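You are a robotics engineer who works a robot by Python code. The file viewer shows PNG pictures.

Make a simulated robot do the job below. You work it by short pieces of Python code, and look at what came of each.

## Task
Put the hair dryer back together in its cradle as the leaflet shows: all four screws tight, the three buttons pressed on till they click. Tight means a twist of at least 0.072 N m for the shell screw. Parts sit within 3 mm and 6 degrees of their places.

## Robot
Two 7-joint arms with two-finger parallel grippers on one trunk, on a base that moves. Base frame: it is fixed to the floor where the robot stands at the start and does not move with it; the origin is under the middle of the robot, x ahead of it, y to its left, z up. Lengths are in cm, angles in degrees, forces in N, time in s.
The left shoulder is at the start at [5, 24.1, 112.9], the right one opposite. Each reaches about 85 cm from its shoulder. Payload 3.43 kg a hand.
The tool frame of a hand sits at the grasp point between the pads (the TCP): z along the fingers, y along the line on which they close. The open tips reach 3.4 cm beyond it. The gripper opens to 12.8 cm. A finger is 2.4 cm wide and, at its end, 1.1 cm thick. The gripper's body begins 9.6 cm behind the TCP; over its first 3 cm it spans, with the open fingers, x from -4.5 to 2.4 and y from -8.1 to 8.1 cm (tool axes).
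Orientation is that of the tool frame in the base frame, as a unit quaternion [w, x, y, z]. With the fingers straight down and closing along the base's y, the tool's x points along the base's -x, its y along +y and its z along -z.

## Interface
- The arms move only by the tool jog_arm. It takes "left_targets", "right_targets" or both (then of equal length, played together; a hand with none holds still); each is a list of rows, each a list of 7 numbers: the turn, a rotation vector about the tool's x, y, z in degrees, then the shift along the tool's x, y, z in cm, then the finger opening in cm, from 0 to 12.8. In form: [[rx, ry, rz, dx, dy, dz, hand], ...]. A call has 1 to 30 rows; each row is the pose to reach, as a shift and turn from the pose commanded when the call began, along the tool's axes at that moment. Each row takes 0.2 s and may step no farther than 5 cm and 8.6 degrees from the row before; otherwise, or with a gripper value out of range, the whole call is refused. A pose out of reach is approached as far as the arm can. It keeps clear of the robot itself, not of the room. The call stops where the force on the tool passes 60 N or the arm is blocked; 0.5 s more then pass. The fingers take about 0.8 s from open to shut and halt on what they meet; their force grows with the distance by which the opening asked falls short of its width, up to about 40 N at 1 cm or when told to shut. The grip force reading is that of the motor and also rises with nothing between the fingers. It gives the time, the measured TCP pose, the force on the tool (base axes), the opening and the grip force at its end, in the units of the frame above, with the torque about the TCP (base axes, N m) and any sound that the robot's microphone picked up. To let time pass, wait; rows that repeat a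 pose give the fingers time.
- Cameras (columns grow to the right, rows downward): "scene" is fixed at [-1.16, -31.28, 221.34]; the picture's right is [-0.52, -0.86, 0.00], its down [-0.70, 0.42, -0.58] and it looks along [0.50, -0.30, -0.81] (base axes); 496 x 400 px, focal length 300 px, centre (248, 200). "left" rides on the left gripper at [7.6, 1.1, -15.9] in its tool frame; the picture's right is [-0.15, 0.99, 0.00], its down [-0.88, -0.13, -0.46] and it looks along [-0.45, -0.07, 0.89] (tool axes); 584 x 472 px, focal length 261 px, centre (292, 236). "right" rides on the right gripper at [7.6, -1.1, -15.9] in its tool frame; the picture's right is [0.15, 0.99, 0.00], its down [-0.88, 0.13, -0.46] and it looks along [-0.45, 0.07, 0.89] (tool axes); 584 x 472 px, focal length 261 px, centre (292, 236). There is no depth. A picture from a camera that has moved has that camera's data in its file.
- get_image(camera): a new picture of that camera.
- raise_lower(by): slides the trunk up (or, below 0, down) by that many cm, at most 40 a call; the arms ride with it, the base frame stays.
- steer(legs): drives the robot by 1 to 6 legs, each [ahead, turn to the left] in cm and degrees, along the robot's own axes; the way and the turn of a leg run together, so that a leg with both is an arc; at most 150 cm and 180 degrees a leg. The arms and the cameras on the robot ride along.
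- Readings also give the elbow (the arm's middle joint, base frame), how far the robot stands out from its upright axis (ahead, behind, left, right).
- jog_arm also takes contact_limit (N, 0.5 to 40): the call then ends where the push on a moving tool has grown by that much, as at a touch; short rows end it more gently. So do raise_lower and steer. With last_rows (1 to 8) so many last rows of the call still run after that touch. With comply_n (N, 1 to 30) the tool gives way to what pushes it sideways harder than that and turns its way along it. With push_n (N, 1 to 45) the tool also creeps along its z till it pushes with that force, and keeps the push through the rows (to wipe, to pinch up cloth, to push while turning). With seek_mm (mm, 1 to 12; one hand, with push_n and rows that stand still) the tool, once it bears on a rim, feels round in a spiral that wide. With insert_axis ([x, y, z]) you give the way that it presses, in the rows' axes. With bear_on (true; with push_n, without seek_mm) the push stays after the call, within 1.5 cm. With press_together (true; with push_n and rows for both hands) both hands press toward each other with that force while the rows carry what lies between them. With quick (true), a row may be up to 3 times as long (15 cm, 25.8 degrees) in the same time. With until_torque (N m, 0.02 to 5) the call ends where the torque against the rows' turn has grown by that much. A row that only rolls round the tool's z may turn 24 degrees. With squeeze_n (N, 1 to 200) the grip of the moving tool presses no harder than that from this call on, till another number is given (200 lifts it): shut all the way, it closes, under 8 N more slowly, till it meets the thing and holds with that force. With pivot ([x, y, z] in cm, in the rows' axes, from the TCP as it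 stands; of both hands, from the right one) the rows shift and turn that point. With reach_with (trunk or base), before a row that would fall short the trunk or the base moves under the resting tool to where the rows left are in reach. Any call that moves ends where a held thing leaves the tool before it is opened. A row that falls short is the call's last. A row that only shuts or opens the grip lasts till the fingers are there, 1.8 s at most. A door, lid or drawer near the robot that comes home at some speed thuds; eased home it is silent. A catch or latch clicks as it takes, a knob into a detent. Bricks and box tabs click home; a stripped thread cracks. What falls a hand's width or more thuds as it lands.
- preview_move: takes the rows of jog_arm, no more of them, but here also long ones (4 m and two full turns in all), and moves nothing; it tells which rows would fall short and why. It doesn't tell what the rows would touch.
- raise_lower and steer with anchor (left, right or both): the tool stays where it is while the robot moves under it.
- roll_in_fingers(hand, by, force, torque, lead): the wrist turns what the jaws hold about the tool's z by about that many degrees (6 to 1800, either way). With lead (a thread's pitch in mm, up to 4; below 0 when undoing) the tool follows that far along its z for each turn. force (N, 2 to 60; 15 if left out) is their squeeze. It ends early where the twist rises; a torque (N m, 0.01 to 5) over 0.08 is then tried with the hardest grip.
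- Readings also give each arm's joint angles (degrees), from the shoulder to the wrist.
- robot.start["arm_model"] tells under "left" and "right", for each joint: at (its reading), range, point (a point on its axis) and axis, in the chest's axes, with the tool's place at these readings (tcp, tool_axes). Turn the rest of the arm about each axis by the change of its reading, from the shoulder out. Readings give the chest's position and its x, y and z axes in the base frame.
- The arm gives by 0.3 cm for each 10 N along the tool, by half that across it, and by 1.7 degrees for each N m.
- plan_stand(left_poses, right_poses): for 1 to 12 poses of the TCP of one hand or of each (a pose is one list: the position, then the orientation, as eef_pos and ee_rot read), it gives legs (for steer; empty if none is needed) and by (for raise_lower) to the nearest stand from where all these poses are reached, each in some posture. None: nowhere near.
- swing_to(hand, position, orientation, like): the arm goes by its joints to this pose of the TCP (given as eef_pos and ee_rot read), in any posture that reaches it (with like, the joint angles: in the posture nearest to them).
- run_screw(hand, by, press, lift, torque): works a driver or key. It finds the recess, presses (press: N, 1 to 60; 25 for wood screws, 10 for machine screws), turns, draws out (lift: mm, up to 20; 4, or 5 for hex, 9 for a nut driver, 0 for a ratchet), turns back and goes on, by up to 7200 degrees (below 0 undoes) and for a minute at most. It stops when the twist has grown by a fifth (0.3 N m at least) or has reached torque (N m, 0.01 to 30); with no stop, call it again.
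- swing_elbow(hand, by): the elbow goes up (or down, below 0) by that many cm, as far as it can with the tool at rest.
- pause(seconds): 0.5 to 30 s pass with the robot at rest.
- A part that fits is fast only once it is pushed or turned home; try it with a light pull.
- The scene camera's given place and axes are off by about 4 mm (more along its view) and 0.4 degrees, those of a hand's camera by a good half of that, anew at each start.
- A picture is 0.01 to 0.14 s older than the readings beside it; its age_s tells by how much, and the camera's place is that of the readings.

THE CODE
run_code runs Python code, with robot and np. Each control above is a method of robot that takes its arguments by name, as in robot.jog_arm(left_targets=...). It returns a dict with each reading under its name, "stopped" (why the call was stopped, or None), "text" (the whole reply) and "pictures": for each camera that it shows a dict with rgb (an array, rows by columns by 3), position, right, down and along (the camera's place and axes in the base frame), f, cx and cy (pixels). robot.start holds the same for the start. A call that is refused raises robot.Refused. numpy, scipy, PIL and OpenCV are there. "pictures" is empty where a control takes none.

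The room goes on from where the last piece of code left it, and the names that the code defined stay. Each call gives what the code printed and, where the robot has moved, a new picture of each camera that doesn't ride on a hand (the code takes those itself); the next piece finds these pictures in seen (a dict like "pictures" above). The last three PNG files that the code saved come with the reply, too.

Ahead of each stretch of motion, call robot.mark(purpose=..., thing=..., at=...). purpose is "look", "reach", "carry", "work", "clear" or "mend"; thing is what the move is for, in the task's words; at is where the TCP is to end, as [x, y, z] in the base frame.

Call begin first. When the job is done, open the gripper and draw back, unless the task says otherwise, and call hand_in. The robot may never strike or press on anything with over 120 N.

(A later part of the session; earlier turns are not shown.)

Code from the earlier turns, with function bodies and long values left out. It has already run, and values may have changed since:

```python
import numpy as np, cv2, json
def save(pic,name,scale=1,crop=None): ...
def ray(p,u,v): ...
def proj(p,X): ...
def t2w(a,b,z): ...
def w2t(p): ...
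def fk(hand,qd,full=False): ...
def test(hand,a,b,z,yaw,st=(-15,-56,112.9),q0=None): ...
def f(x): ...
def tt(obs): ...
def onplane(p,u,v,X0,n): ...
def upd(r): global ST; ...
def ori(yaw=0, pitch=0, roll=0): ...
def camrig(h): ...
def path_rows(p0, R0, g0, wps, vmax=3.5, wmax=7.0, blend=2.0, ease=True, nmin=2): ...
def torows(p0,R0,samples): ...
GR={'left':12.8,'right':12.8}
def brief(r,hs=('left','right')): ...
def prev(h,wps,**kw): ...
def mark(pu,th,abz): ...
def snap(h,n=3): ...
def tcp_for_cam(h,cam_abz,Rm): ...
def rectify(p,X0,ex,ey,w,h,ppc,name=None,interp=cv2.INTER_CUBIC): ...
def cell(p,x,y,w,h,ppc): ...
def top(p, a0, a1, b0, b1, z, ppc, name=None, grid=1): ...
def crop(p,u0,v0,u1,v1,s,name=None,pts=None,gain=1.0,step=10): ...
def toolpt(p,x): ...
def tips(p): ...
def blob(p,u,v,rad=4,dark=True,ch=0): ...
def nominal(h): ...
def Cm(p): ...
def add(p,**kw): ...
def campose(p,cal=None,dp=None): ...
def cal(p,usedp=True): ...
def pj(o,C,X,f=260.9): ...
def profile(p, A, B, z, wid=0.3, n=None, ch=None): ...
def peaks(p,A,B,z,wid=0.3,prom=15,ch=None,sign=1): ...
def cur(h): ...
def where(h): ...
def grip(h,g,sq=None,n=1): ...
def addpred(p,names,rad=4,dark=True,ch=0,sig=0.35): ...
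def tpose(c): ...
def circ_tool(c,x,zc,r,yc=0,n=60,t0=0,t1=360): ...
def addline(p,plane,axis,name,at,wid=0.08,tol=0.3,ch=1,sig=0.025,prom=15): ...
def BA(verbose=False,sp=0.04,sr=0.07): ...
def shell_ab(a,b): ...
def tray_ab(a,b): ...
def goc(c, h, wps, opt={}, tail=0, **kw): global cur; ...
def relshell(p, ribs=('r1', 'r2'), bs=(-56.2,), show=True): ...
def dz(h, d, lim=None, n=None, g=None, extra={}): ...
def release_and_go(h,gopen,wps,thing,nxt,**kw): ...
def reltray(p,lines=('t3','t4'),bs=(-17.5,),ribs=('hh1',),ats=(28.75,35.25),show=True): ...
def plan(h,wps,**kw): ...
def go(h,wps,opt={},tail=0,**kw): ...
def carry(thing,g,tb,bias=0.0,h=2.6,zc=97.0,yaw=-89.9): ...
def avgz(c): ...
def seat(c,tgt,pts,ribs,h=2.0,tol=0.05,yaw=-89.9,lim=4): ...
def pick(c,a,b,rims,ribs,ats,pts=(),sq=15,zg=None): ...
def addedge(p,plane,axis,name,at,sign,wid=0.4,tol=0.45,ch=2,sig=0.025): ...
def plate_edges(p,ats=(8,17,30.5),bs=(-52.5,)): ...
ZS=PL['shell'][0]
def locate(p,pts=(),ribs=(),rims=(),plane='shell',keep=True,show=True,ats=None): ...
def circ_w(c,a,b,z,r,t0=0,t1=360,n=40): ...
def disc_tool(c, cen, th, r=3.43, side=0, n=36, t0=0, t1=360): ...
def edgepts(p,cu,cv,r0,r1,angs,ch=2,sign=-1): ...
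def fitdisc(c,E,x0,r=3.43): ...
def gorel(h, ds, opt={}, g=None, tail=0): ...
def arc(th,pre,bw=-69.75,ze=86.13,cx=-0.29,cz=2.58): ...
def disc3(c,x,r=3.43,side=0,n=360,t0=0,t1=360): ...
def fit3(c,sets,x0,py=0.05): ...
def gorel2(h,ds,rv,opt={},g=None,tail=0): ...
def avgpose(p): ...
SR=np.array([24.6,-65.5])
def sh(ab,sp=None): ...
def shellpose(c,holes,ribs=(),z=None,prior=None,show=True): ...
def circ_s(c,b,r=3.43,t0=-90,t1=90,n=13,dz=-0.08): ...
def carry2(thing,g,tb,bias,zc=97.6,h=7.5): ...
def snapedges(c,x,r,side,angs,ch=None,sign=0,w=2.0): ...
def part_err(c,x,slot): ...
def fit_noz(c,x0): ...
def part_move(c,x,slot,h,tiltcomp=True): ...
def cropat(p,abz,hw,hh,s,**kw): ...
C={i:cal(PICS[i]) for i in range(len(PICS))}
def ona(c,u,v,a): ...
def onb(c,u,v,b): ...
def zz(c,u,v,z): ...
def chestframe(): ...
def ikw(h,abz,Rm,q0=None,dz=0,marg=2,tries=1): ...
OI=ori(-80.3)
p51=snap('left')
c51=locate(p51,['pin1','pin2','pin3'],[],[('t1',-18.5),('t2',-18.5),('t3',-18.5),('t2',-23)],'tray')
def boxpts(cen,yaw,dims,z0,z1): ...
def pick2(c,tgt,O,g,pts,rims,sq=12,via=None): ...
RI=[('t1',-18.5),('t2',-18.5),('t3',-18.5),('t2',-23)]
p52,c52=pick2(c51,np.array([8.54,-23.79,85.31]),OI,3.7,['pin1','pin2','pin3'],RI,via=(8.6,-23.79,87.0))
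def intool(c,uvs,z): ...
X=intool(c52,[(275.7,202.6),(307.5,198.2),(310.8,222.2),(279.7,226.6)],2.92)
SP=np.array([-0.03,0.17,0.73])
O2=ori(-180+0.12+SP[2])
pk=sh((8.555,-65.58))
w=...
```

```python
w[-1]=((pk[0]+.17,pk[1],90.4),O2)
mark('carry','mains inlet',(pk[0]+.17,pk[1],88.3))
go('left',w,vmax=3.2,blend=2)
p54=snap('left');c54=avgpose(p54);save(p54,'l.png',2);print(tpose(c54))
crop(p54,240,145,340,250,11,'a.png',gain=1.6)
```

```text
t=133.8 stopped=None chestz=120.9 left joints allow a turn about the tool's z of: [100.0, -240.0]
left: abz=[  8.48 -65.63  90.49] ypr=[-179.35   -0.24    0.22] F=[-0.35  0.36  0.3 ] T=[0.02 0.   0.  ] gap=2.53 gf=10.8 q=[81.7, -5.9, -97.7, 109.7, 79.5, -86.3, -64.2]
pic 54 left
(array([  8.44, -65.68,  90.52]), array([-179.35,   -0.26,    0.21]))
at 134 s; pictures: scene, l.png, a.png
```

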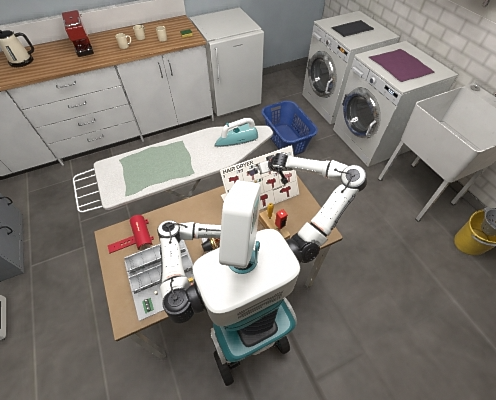

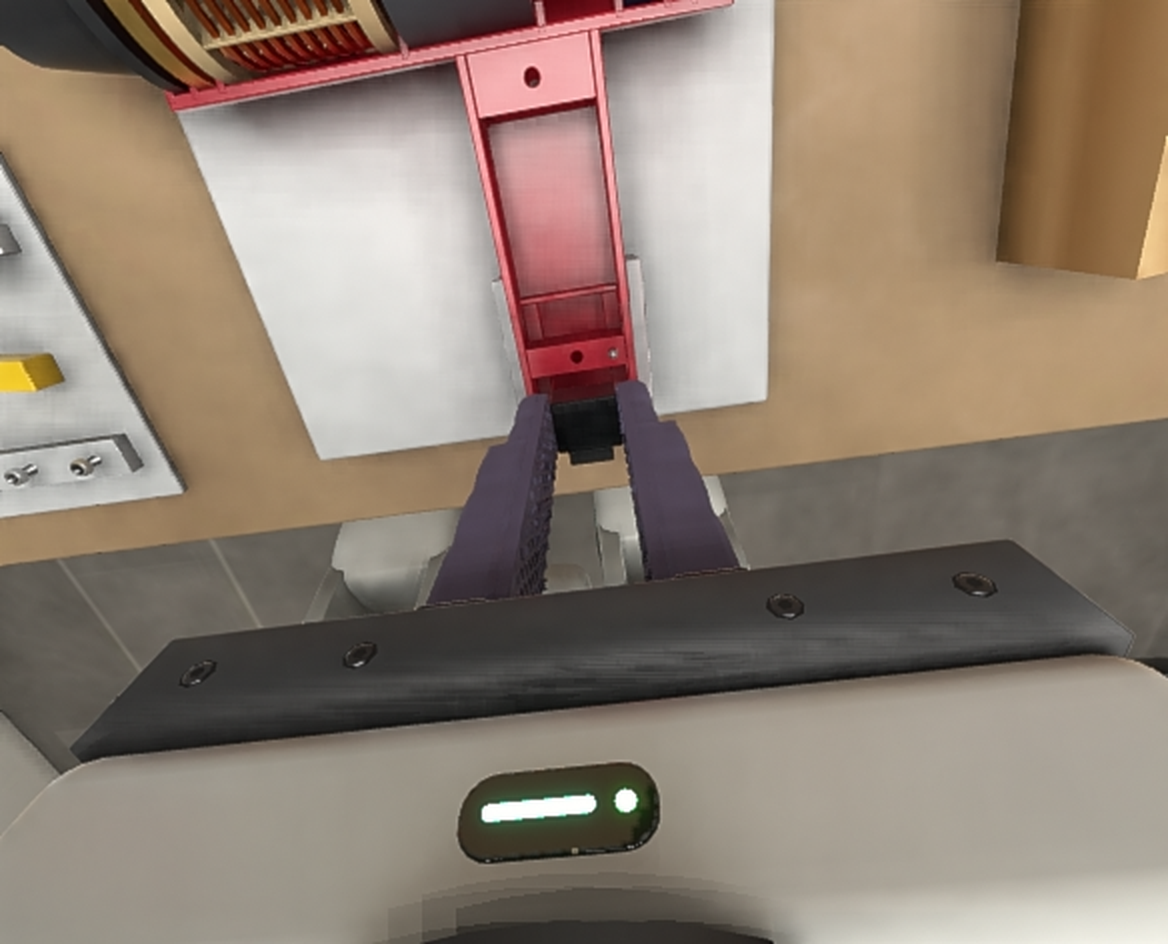

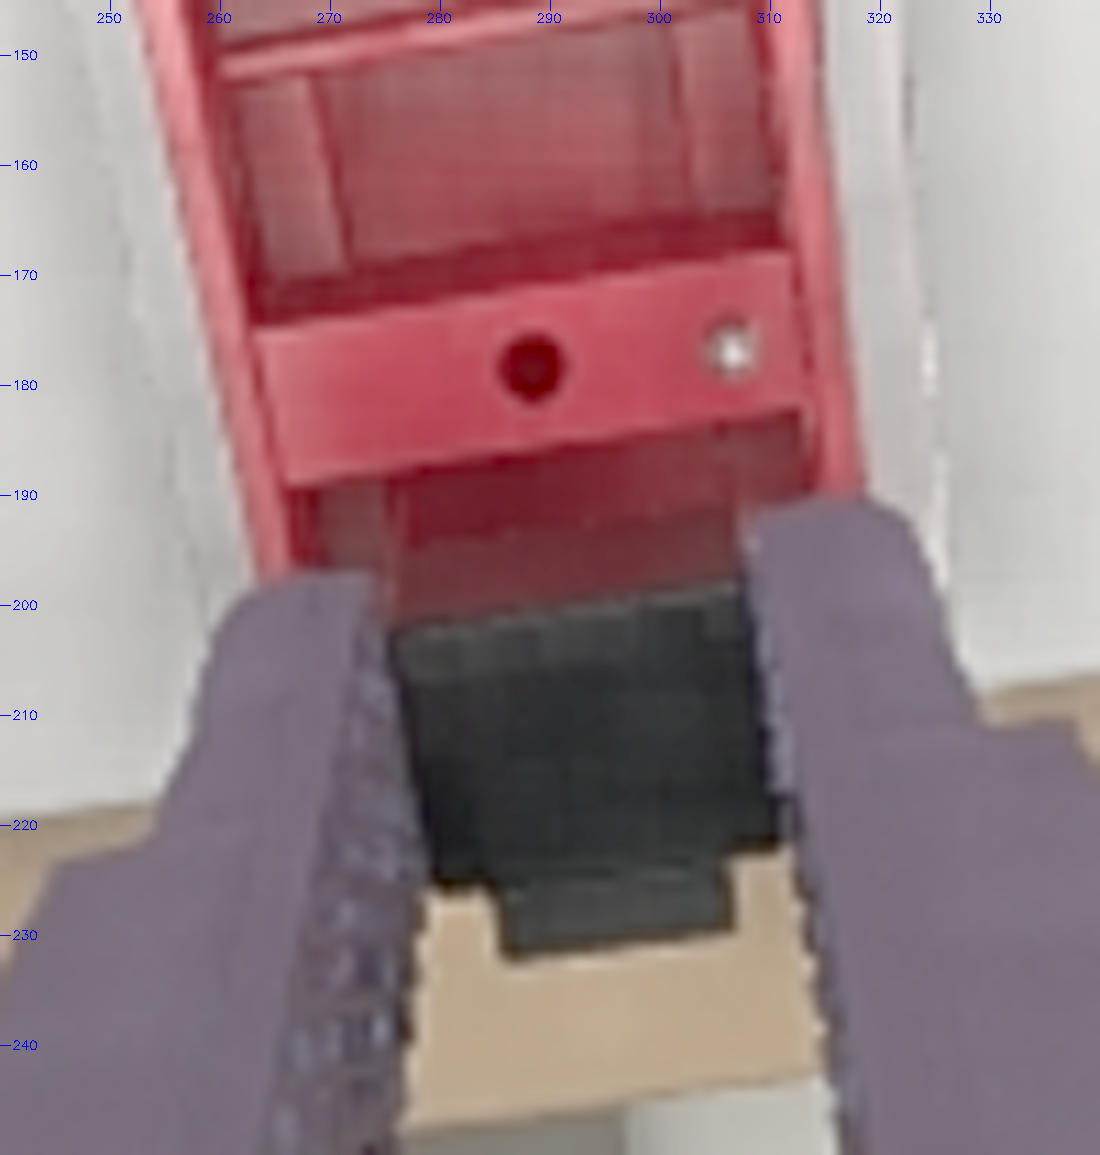

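```python
SP=shellpose(c54,['h1','h2'])
print([zz(c54,u,v,ZS) for u,v in ((266.3,189.3),(313,182),(263.3,174.7),(311.7,167.7))],sh((9.7,-63.55)),sh((10.87,-67.6)))
pk=sh((8.555,-65.58));M=w2t(c54['tcp']+c54['Rt']@[-0.16,0.01,4.0]);e=pk-M[:2];print(e,M)
def lower_in(c,e,zend,dyaw=0,lim=3,z1=None):
    t=tpose(c)[0];D=zend-t[2];n=max(4,int(abs(D)/0.35)+1)
    return gorel2('left',[(e[0]*.6,e[1]*.6,-.05)]+[(e[0],e[1],D*(i+.4)/(n-.6)) for i in range(n)],(0,0,-dyaw),opt=dict(contact_limit=lim))
lower_in(c54,e,ZS+3.4-0.35)
p55=snap('left');c55=avgpose(p55);SP=shellpose(c55,['h1','h2']);print(tpose(c55),sh((8.555,-65.58))-w2t(c55['tcp']+c55['Rt']@[-0.16,0.01,4.0])[:2])
crop(p55,240,145,340,250,11,'a.png',gain=1.6)
```

```text
shell shift [-0.04  0.13  0.55] res [-0.4, 0.1, 0.4, -0.1]
[array([  9.6 , -63.58,  84.81]), array([  9.67, -67.57,  84.81]), array([ 10.86, -63.56,  84.81]), array([ 10.87, -67.59,  84.81])] [  9.64 -63.56] [ 10.85 -67.6 ]
[0.22 0.11] [  8.3  -65.71  86.52]
t=135.6 stopped=stopped in row 6 (left hand): the force on the tool changed by as much as was asked; the commanded pose now lies on the row's line, as far along as the tool got chestz=120.9 left joints allow a turn about the tool's z of: [100.0, -250.0]|stopped in row 6 (left hand): the force on the tool changed by as much as was asked; the commanded pose now lies on the row's line, as far along as the tool got
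left: abz=[  8.7  -65.45  89.47] ypr=[-179.35   -0.13    0.34] F=[0.07 0.21 1.  ] T=[-0.01  0.02 -0.01] gap=2.52 gf=10.4 q=[80.9, -5.3, -98.8, 109.2, 78.4, -85.4, -64.9]
pic 55 left
shell shift [-0.06  0.21  0.47] res [-0.1, 0.0, 0.1, -0.0]
(array([  8.74, -65.45,  89.5 ]), array([-179.25,   -0.19,    0.3 ])) [-0.1  -0.02]
at 136 s; pictures: scene, a.png
```

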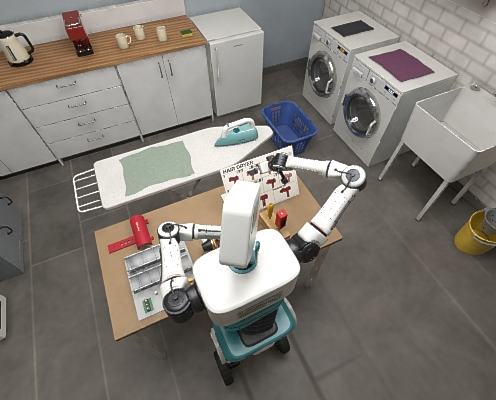

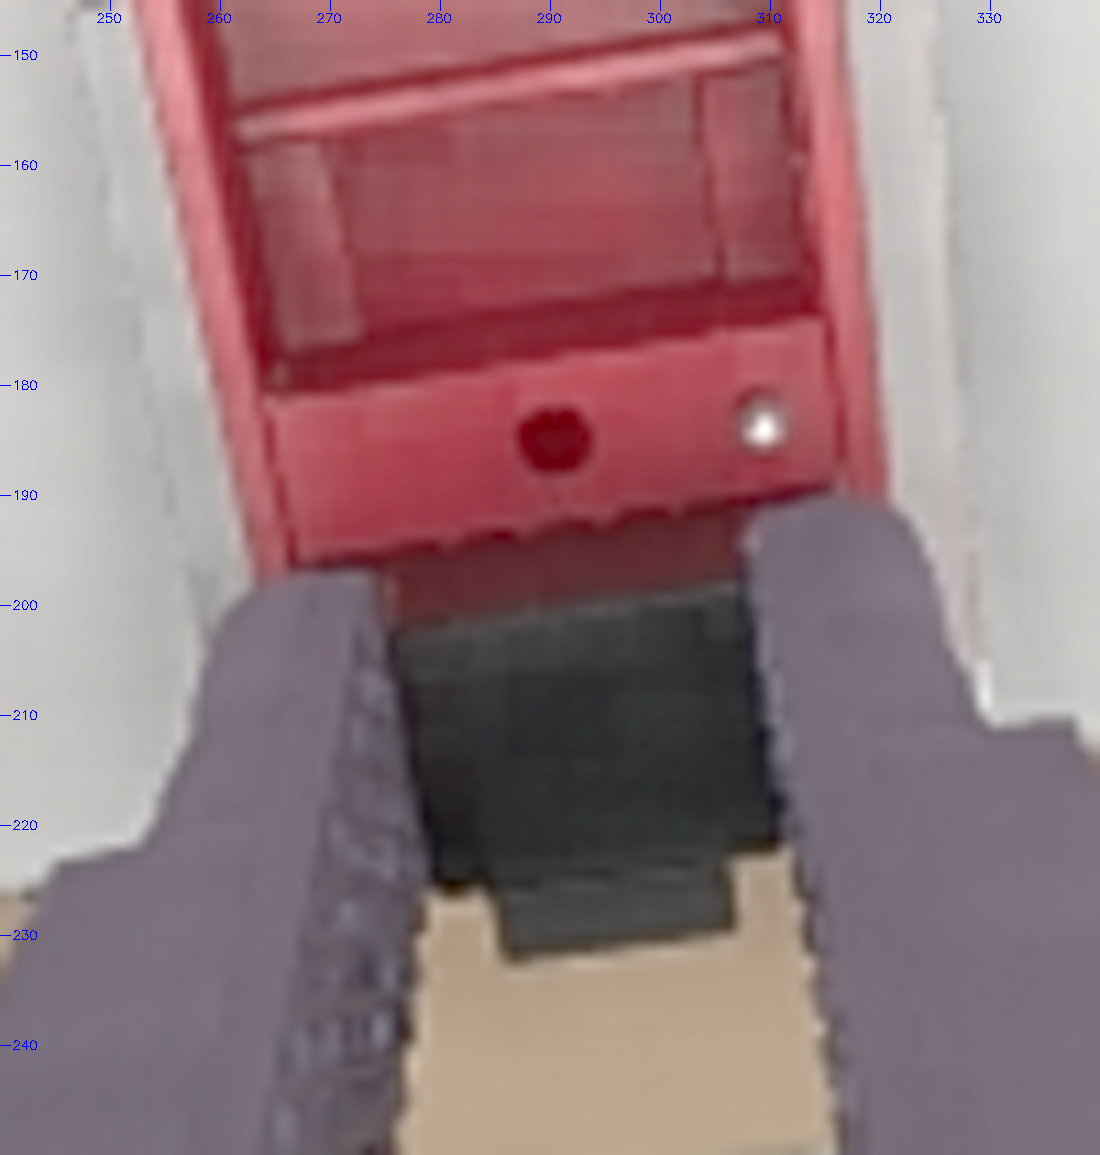

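```python
gorel2('left',[(-.06,0,.08),(-.13,-.01,.08),(-.13,-.01,-.1),(-.13,-.01,-.4),(-.13,-.01,-.75),(-.13,-.01,-1.1),(-.13,-.01,-1.35),(-.13,-.01,-1.6)],(0,0,0),opt=dict(contact_limit=3))
p56=snap('left');c56=avgpose(p56);SP=shellpose(c56,['h1']);print(tpose(c56),sh((8.555,-65.58))-w2t(c56['tcp']+c56['Rt']@[-0.16,0.01,4.0])[:2])
crop(p56,240,145,340,250,11,'a.png',gain=1.6)
```

```text
t=137.7 stopped=stopped in row 8 (left hand): the force on the tool changed by as much as was asked; the commanded pose now lies on the row's line, as far along as the tool got chestz=120.9 left joints allow a turn about the tool's z of: [100.0, -250.0]|stopped in row 8 (left hand): the force on the tool changed by as much as was asked; the commanded pose now lies on the row's line, as far along as the tool got
left: abz=[  8.72 -65.62  88.41] ypr=[-179.24    0.11    0.12] F=[0.06 0.31 0.3 ] T=[ 0.05  0.01 -0.04] gap=2.53 gf=10.3 q=[79.7, -5.5, -100.2, 108.3, 77.4, -84.5, -65.3]
pic 56 left
shell shift [-0.03  0.07  0.5 ] res [-0.0, 0.0]
(array([  8.69, -65.59,  88.31]), array([-179.22,    0.1 ,    0.1 ])) [-0.   -0.04]
at 138 s; pictures: scene, a.png
```

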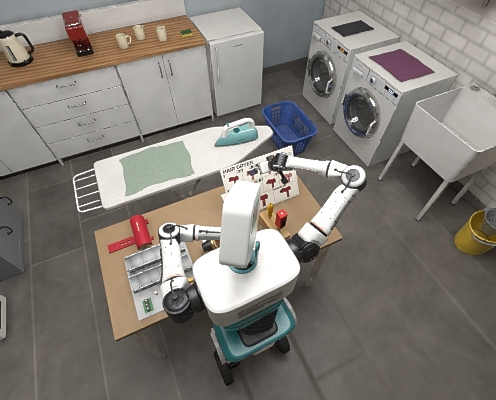

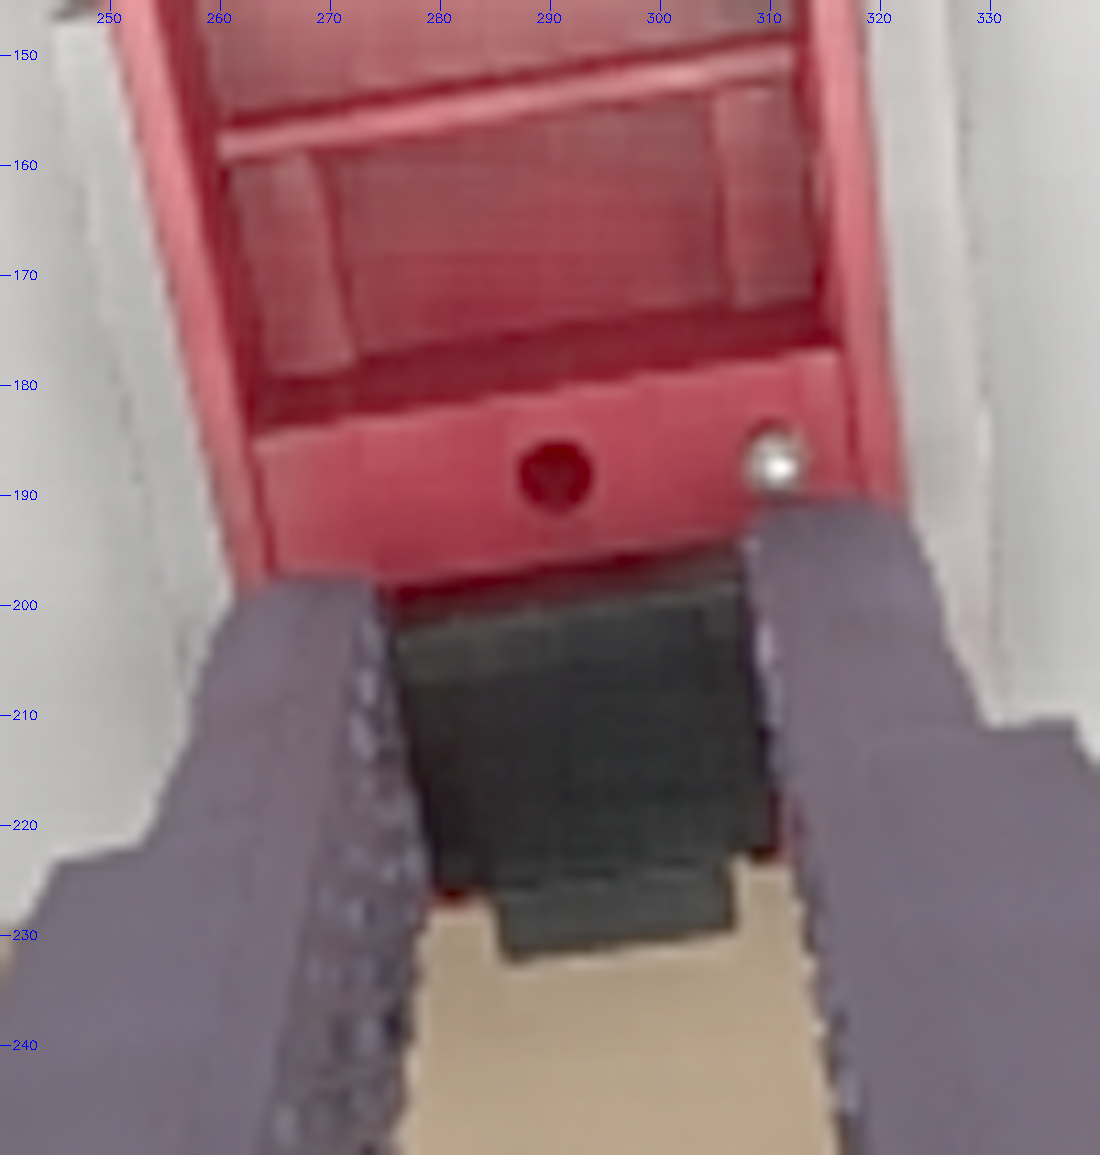

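```python
t=tpose(c56)[0];mark('clear','mains inlet',(t[0],t[1],t[2]+4))
grip('left',3.5)
p57=snap('left');c57=avgpose(p57);SP=shellpose(c57,['h1','h2'])
crop(p57,240,145,340,250,11,'a.png',gain=1.8,pts=proj(c57,boxpts(sh((8.555,-65.58)),0.6,(2.02,2.47),82.93,84.6)[:4]))
```

```text
t=138.4 stopped=None chestz=120.9 left joints allow a turn about the tool's z of: [100.0, -250.0]
left: abz=[  8.74 -65.62  88.22] ypr=[-179.35    0.11    0.12] F=[0.34 0.55 0.9 ] T=[-0.01 -0.03  0.02] gap=3.56 gf=0.3 q=[79.7, -5.7, -100.2, 108.2, 77.4, -84.6, -65.2]
pic 57 left
shell shift [0.02 0.12 0.53] res [0.4, -0.0, -0.4, 0.0]
at 138 s; pictures: scene, a.png
```

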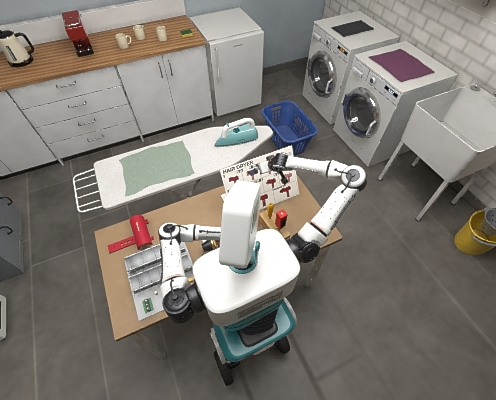

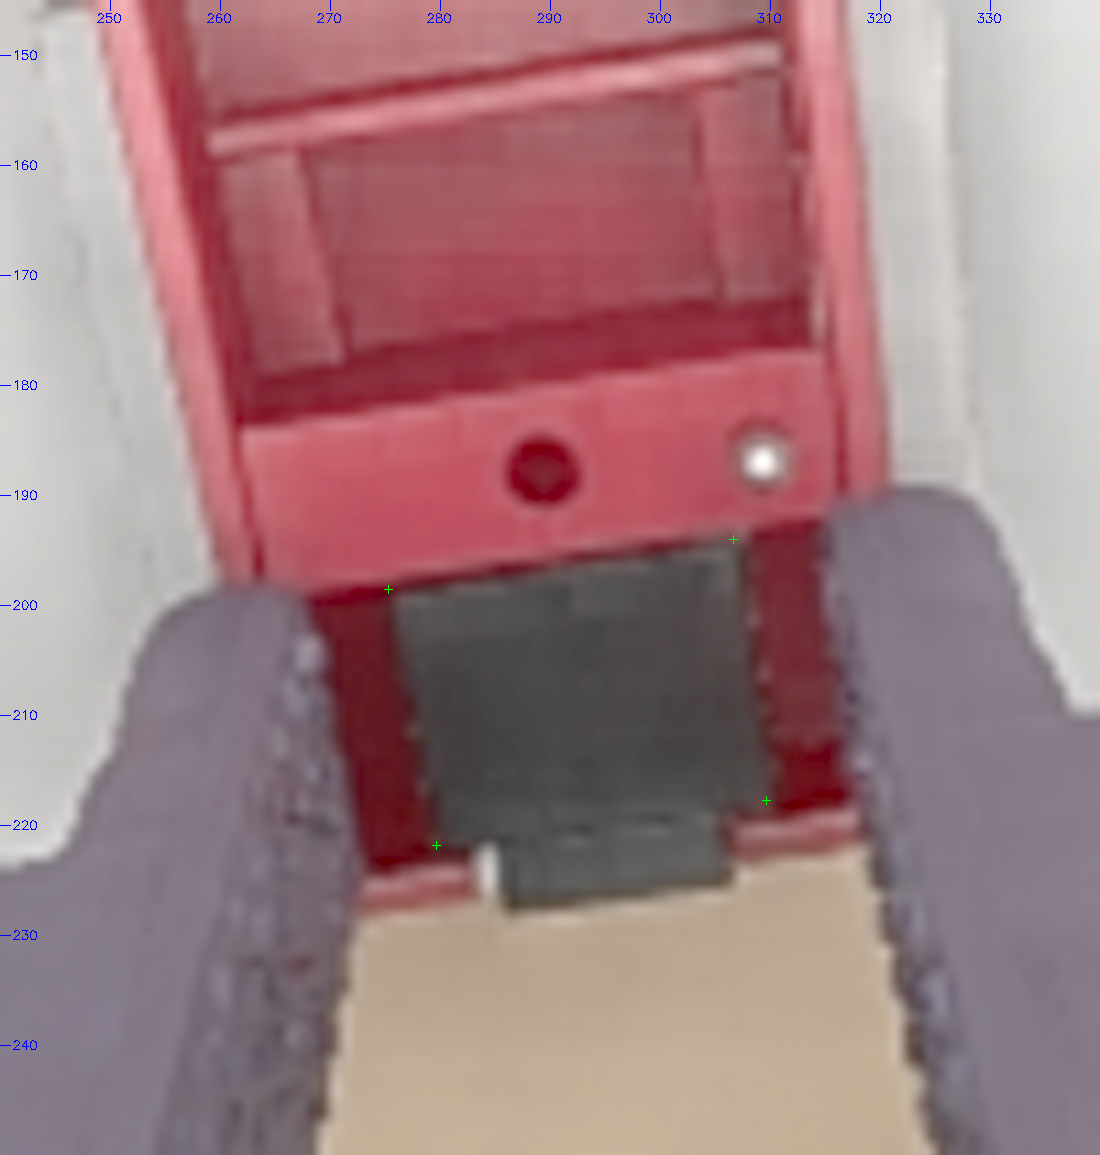

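```python
OC=ori(-186.2);tc=np.array([12.99,-38.45,85.3])
w=[((t[0],t[1],90.5),None),((11,-60,91.5),OC),((13.2,-41,91),OC),((13.1,-38.45,88.3),OC)]
mark('reach','capacitor',tc)
prev('left',w+[(tc,OC)],vmax=3.2,blend=1.5)
go('left',w,vmax=3.2,blend=1.5)
p58=snap('left');save(p58,'l.png',2)
RI=[('t1',-30),('t2',-30),('t1',-38),('t2',-38)]
for n in ('m2','b1'):
    for at in (17.8,24.2): addline(p58,'tray',1,n,at,ch=None)
c58=locate(p58,[],[],RI,'tray')
cropat(p58,(12.5,-38.4,82),50,40,10,name='a.png',gain=1,pts=proj(c58,boxpts((12.49,-38.40),-6.2,(1.4,2.54),80.65,82.28)))
```

```text
13 every row is in reach
t=141.3 stopped=None chestz=120.83 left joints allow a turn about the tool's z of: [70.0, -280.0]
left: abz=[ 13.15 -38.38  88.22] ypr=[173.74  -0.23  -0.03] F=[ 0.21 -0.07  0.1 ] T=[0.01 0.01 0.  ] gap=3.56 gf=0.0 q=[84.2, 52.4, -105.6, 136.4, 72.5, -78.8, -101.2]
pic 58 left
pic 58 tcp [ 13.19 -38.42  88.2 ] [173.81  -0.2    0.03] dp [ 0.06  0.09  0.09  0.05 -0.08 -0.01] res [0.3, -0.1, -0.2, -0.3, 0.4, -0.0, 0.1, -1.0]
at 141 s; pictures: scene, l.png, a.png
```

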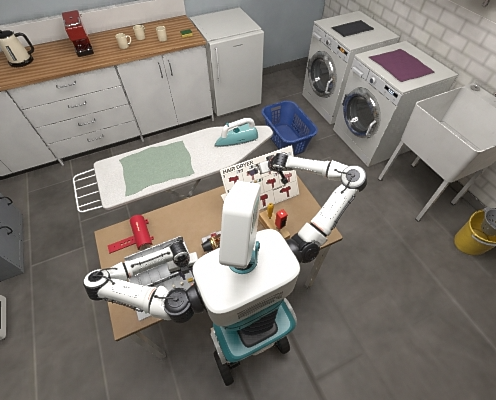

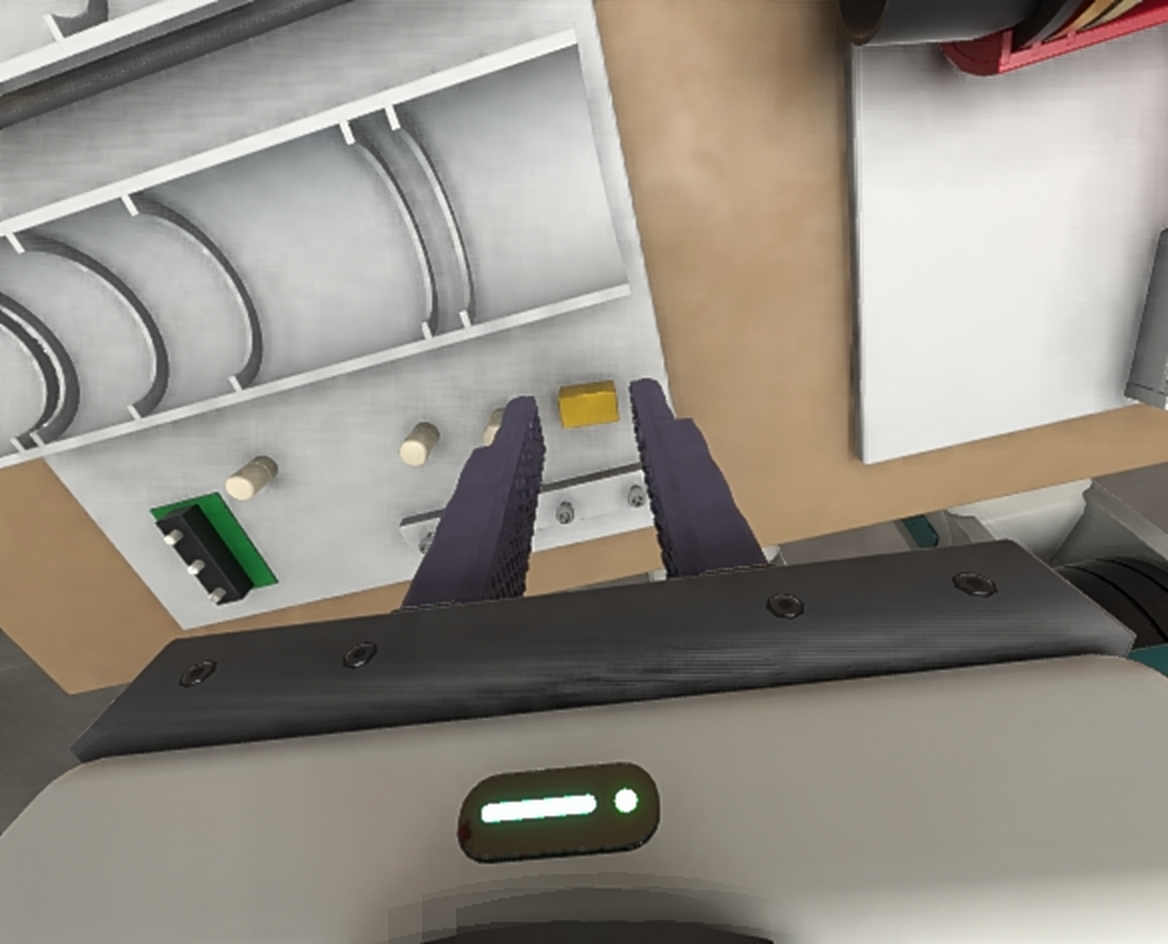

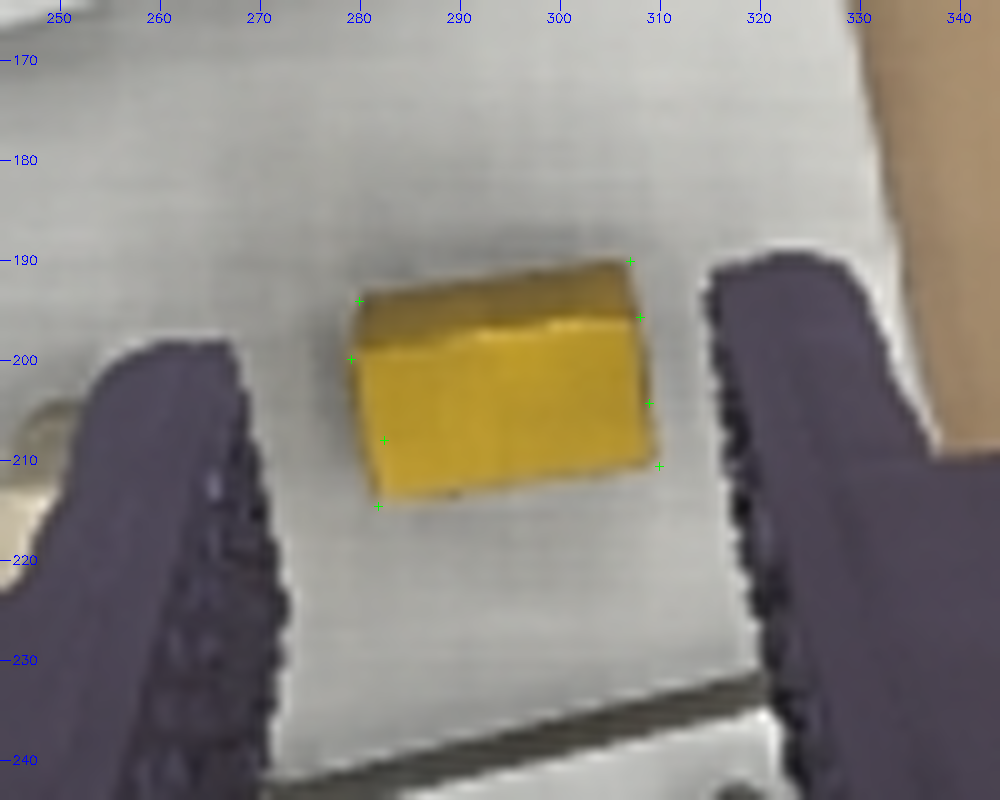

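```python
def pick2(c,tgt,O,g,pts,rims,sq=12,via=None,ribs=()):
    goc(c,'left',([(via,O,g)] if via is not None else [])+[(tgt,O,g)],vmax=1.0,nmin=3,tail=1,blend=0.5)
    p=snap('left');c=locate(p,pts,ribs,rims,'tray',ats=(17.8,24.2));t=tpose(c)[0]
    if np.abs(t-tgt).max()>0.2: print('off',t-tgt);return p,c
    grip('left',0,sq=sq)
    p=snap('left');return p,locate(p,pts,ribs,rims,'tray',ats=(17.8,24.2))
p59,c59=pick2(c58,np.array([13.0,-38.43,85.33]),OC,3.5,[],RI,ribs=('b1','m2'))
crop(p59,240,165,340,250,11,'a.png',gain=1,pts=proj(c59,boxpts((12.53,-38.38),-6.2,(1.4,2.54),80.65,82.28)))
```

```text
t=142.7 stopped=None chestz=120.83 left joints allow a turn about the tool's z of: [80.0, -280.0]
left: abz=[ 12.98 -38.37  85.46] ypr=[173.74  -0.23  -0.03] F=[-0.06  0.5   0.3 ] T=[0.01 0.   0.02] gap=3.56 gf=0.1 q=[80.4, 51.5, -107.9, 134.5, 67.2, -76.5, -100.8]
pic 59 left
pic 59 tcp [ 13.01 -38.39  85.41] [173.85  -0.18   0.02] dp [-0.05  0.06  0.   -0.04 -0.04 -0.03] res [-0.4, 0.6, -0.7, 0.4, 0.3, 0.7, 0.1, -0.8]
t=143.8 stopped=None chestz=120.83 left joints allow a turn about the tool's z of: [80.0, -280.0]
left: abz=[ 12.98 -38.38  85.44] ypr=[173.74  -0.23  -0.03] F=[ 0.35 -0.36  0.1 ] T=[ 0.   -0.01  0.  ] gap=2.54 gf=9.7 q=[80.4, 51.5, -107.9, 134.5, 67.2, -76.5, -100.8]
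pic 60 left
pic 60 tcp [ 13.01 -38.4   85.39] [173.86  -0.18   0.02] dp [-0.05  0.06 -0.01 -0.03 -0.04 -0.03] res [-0.2, 0.6, -1.0, 0.5, 0.2, 0.5, 0.1, -0.5]
at 144 s; pictures: scene, a.png
```

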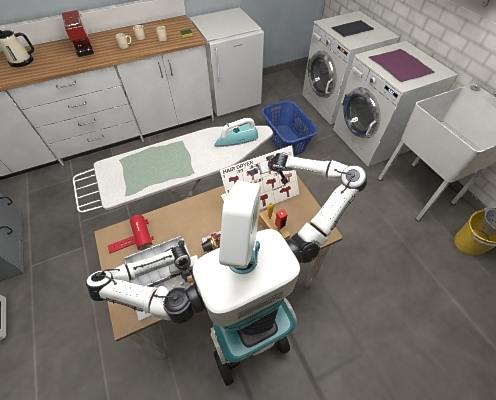

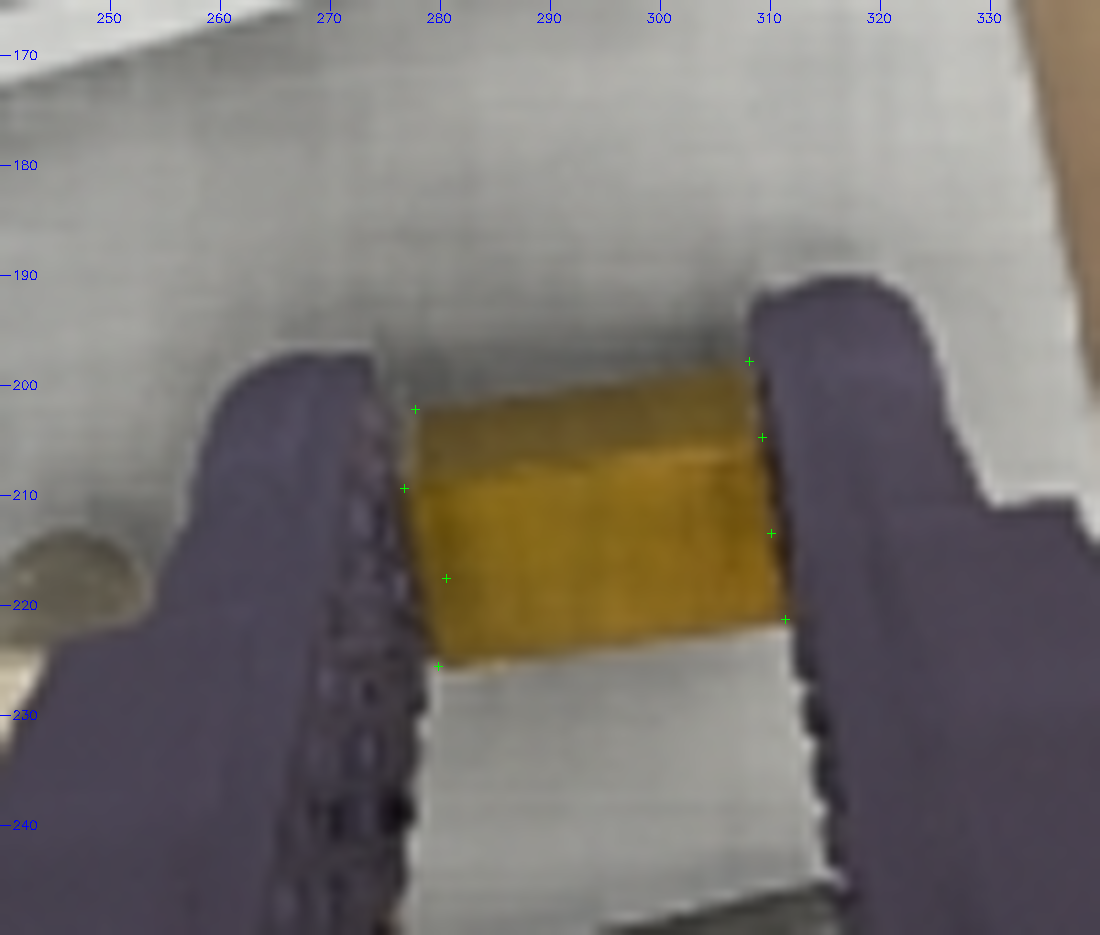

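```python
SP=np.array([-0.03,0.14,0.55])
pk=sh((11.68,-65.58));O2=ori(-180+0.12+SP[2])
w=[((13,-38.4,88.5),None),((13,-42,91.3),OC),((pk[0]+.6,pk[1]+2,91.5),O2),((pk[0]+.5,pk[1],90.5),O2)]
mark('carry','capacitor',(pk[0]+.5,pk[1],88.3))
go('left',w,vmax=3.0,blend=1.5)
p61=snap('left');c61=avgpose(p61);print(tpose(c61));SP=shellpose(c61,['h1'])
crop(p61,240,105,340,250,8,'a.png',gain=1.3)
def unsh(ab):
    y=-np.radians(SP[2]);d=np.array(ab[:2])-SR-SP[:2];return SR+np.array([d[0]*np.cos(y)-d[1]*np.sin(y),d[0]*np.sin(y)+d[1]*np.cos(y)])
for nm,c,sp in (('57',c57,(0.02,0.12,0.53)),('54',c54,(-0.04,0.13,0.55)),('20',C[20],(0,0,0)),('8',C[8],(0,0,0))):
    for z in (83.5,83.7):
        ab,gg=profile(c,(11.6,-65.6),(13.6,-65.6),z,0.6,ch=1);d=np.gradient(gg)
        print(nm,z,'rise',round(ab[np.argmax(d),0]-sp[0],2),'fall',round(ab[np.argmin(d),0]-sp[0],2))
```

```text
t=146.6 stopped=None chestz=120.95 left joints allow a turn about the tool's z of: [100.0, -250.0]
left: abz=[ 12.15 -65.39  90.31] ypr=[-179.7     0.26   -0.44] F=[ 0.46  0.36 -0.7 ] T=[ 0.01 -0.01 -0.01] gap=2.54 gf=9.8 q=[82.0, -3.6, -96.8, 104.6, 81.0, -86.2, -72.1]
pic 61 left
(array([ 12.1 , -65.41,  90.37]), array([-179.69,    0.26,   -0.39]))
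shell shift [-0.09  0.15  0.55] res [0.0, -0.0]
57 83.5 rise 12.82 fall 12.7
57 83.7 rise 12.86 fall 12.72
54 83.5 rise 12.82 fall 12.7
54 83.7 rise 12.84 fall 12.72
20 83.5 rise 12.5 fall 12.64
20 83.7 rise 12.64 fall 12.76
8 83.5 rise 12.48 fall 12.64
8 83.7 rise 12.6 fall 12.76
at 147 s; pictures: scene, a.png
```

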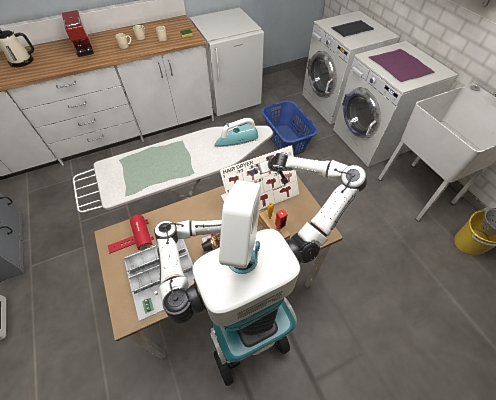

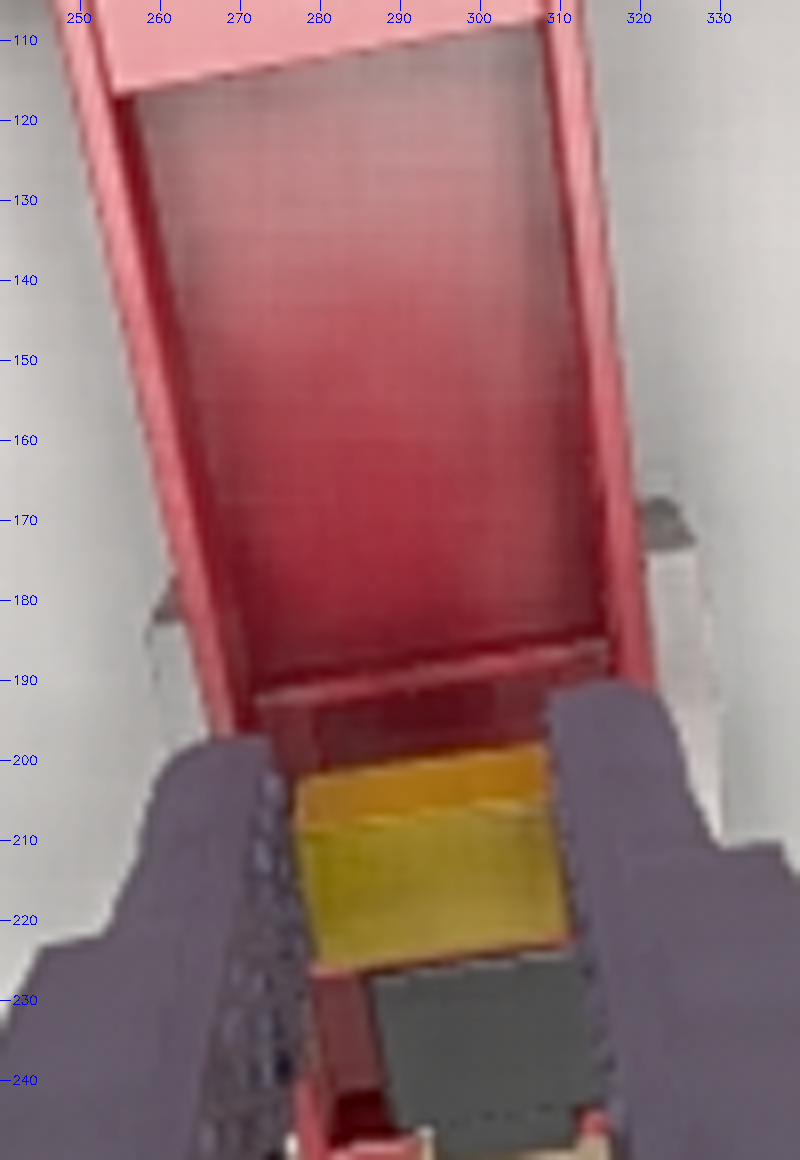

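```python
X=intool(c61,[(277,208.7),(309,204.7),(311.3,221.5),(279.7,225.7)],3.13);m=X.mean(0);print(X,m)
M=w2t(c61['tcp']+c61['Rt']@[m[0],0.01,4.4]);e=sh((11.71,-65.58))-M[:2];print(e)
lower_in(c61,e,ZS+3.4-0.2,dyaw=0.35)
p62=snap('left');c62=avgpose(p62);SP=shellpose(c62,['h1']);print(tpose(c62),sh((11.695,-65.58))-w2t(c62['tcp']+c62['Rt']@[m[0],0.01,4.4])[:2])
crop(p62,240,145,340,250,11,'a.png',gain=1.3)
```

```text
[[ 0.26 -1.21  3.13]
 [ 0.21  1.28  3.13]
 [-1.22  1.29  3.13]
 [-1.2  -1.25  3.13]] [-0.49  0.02  3.13]
[ 0.03 -0.16]
t=148.2 stopped=stopped in row 6 (left hand): the force on the tool changed by as much as was asked; the commanded pose now lies on the row's line, as far along as the tool got chestz=120.94 left joints allow a turn about the tool's z of: [100.0, -250.0]|stopped in row 6 (left hand): the force on the tool changed by as much as was asked; the commanded pose now lies on the row's line, as far along as the tool got
left: abz=[ 12.04 -65.64  89.66] ypr=[-179.24    0.13   -0.22] F=[ 0.28 -1.48  0.7 ] T=[-0.01 -0.01 -0.01] gap=2.54 gf=10.0 q=[81.2, -4.1, -97.5, 103.8, 80.1, -85.5, -71.7]
pic 62 left
shell shift [-0.09  0.2   0.54] res [0.0, -0.0]
(array([ 12.06, -65.65,  89.62]), array([-179.16,    0.17,   -0.17])) [0.05 0.15]
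at 148 s; pictures: scene, a.png
```

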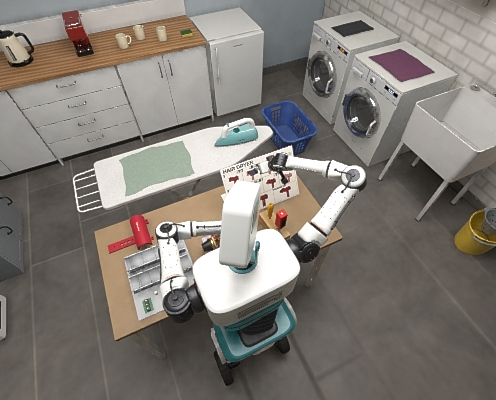

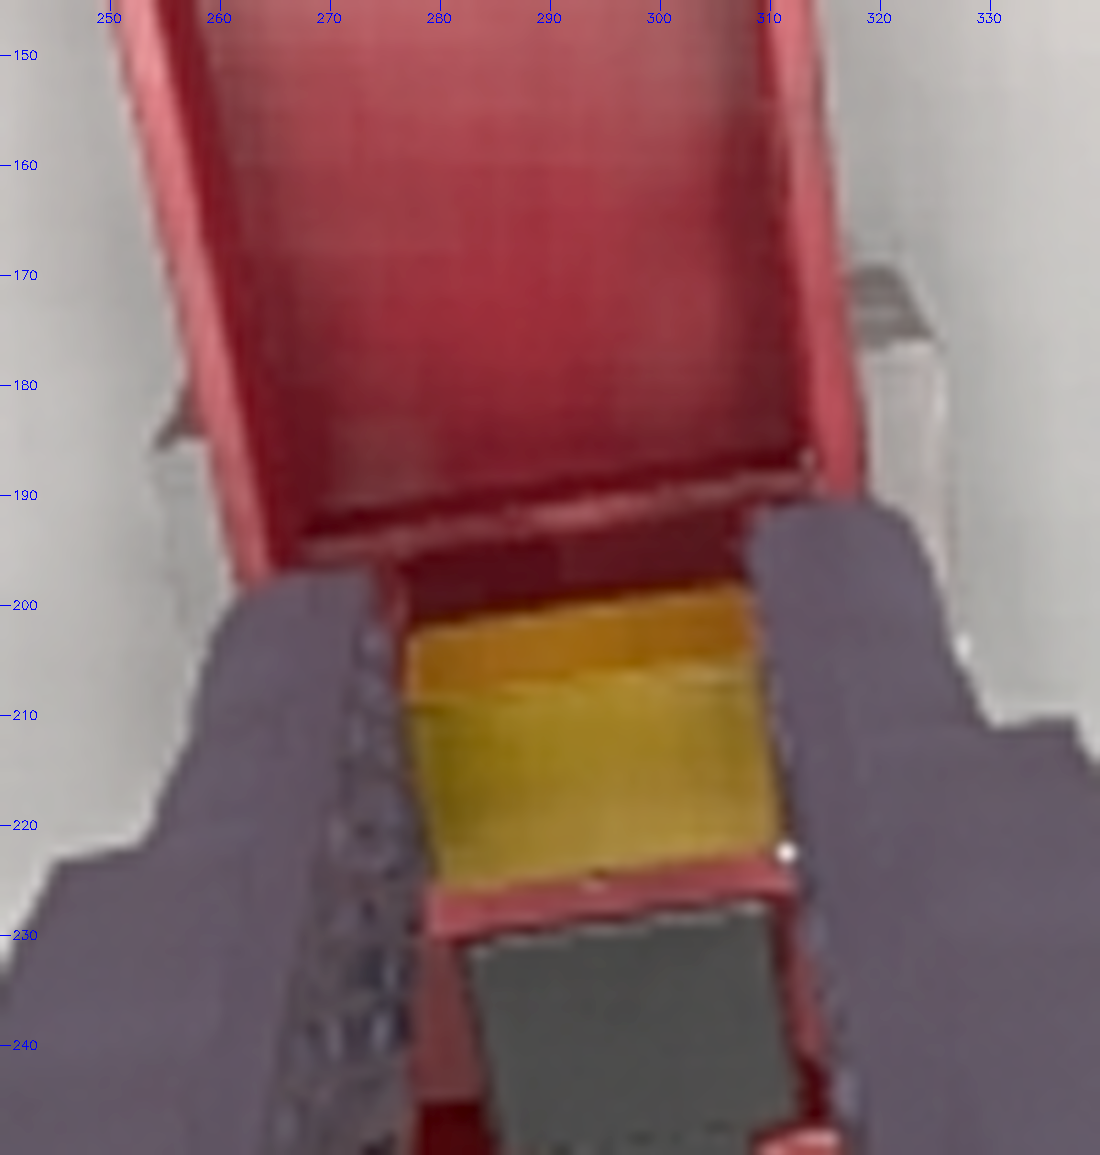

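```python
gorel2('left',[(.05,.06,.08),(.11,.12,.08),(.11,.12,-.1),(.11,.12,-.4),(.11,.12,-.75),(.11,.12,-1.1),(.11,.12,-1.35),(.11,.12,-1.6)],(0,0,0),opt=dict(contact_limit=3))
p63=snap('left');c63=avgpose(p63);SP=shellpose(c63,['h1']);print(tpose(c63),sh((11.695,-65.58))-w2t(c63['tcp']+c63['Rt']@[m[0],0.01,4.4])[:2])
crop(p63,240,145,340,250,11,'a.png',gain=1.3)
```

```text
t=150.6 stopped=stopped in row 8 (left hand): the force on the tool changed by as much as was asked; the commanded pose now lies on the row's line, as far along as the tool got chestz=120.94 left joints allow a turn about the tool's z of: [100.0, -260.0]|stopped in row 8 (left hand): the force on the tool changed by as much as was asked; the commanded pose now lies on the row's line, as far along as the tool got
left: abz=[ 12.23 -65.4   88.32] ypr=[-179.24    0.13   -0.22] F=[-0.55 -0.47  0.7 ] T=[ 0.03 -0.01  0.02] gap=2.54 gf=9.8 q=[80.0, -3.8, -99.0, 103.3, 78.5, -84.4, -72.1]
pic 63 left
shell shift [-0.02  0.16  0.55] res [-0.0, 0.0]
(array([ 12.24, -65.49,  88.29]), array([-179.2 ,    0.19,   -0.23])) [-0.06 -0.05]
at 151 s; pictures: scene, a.png
```

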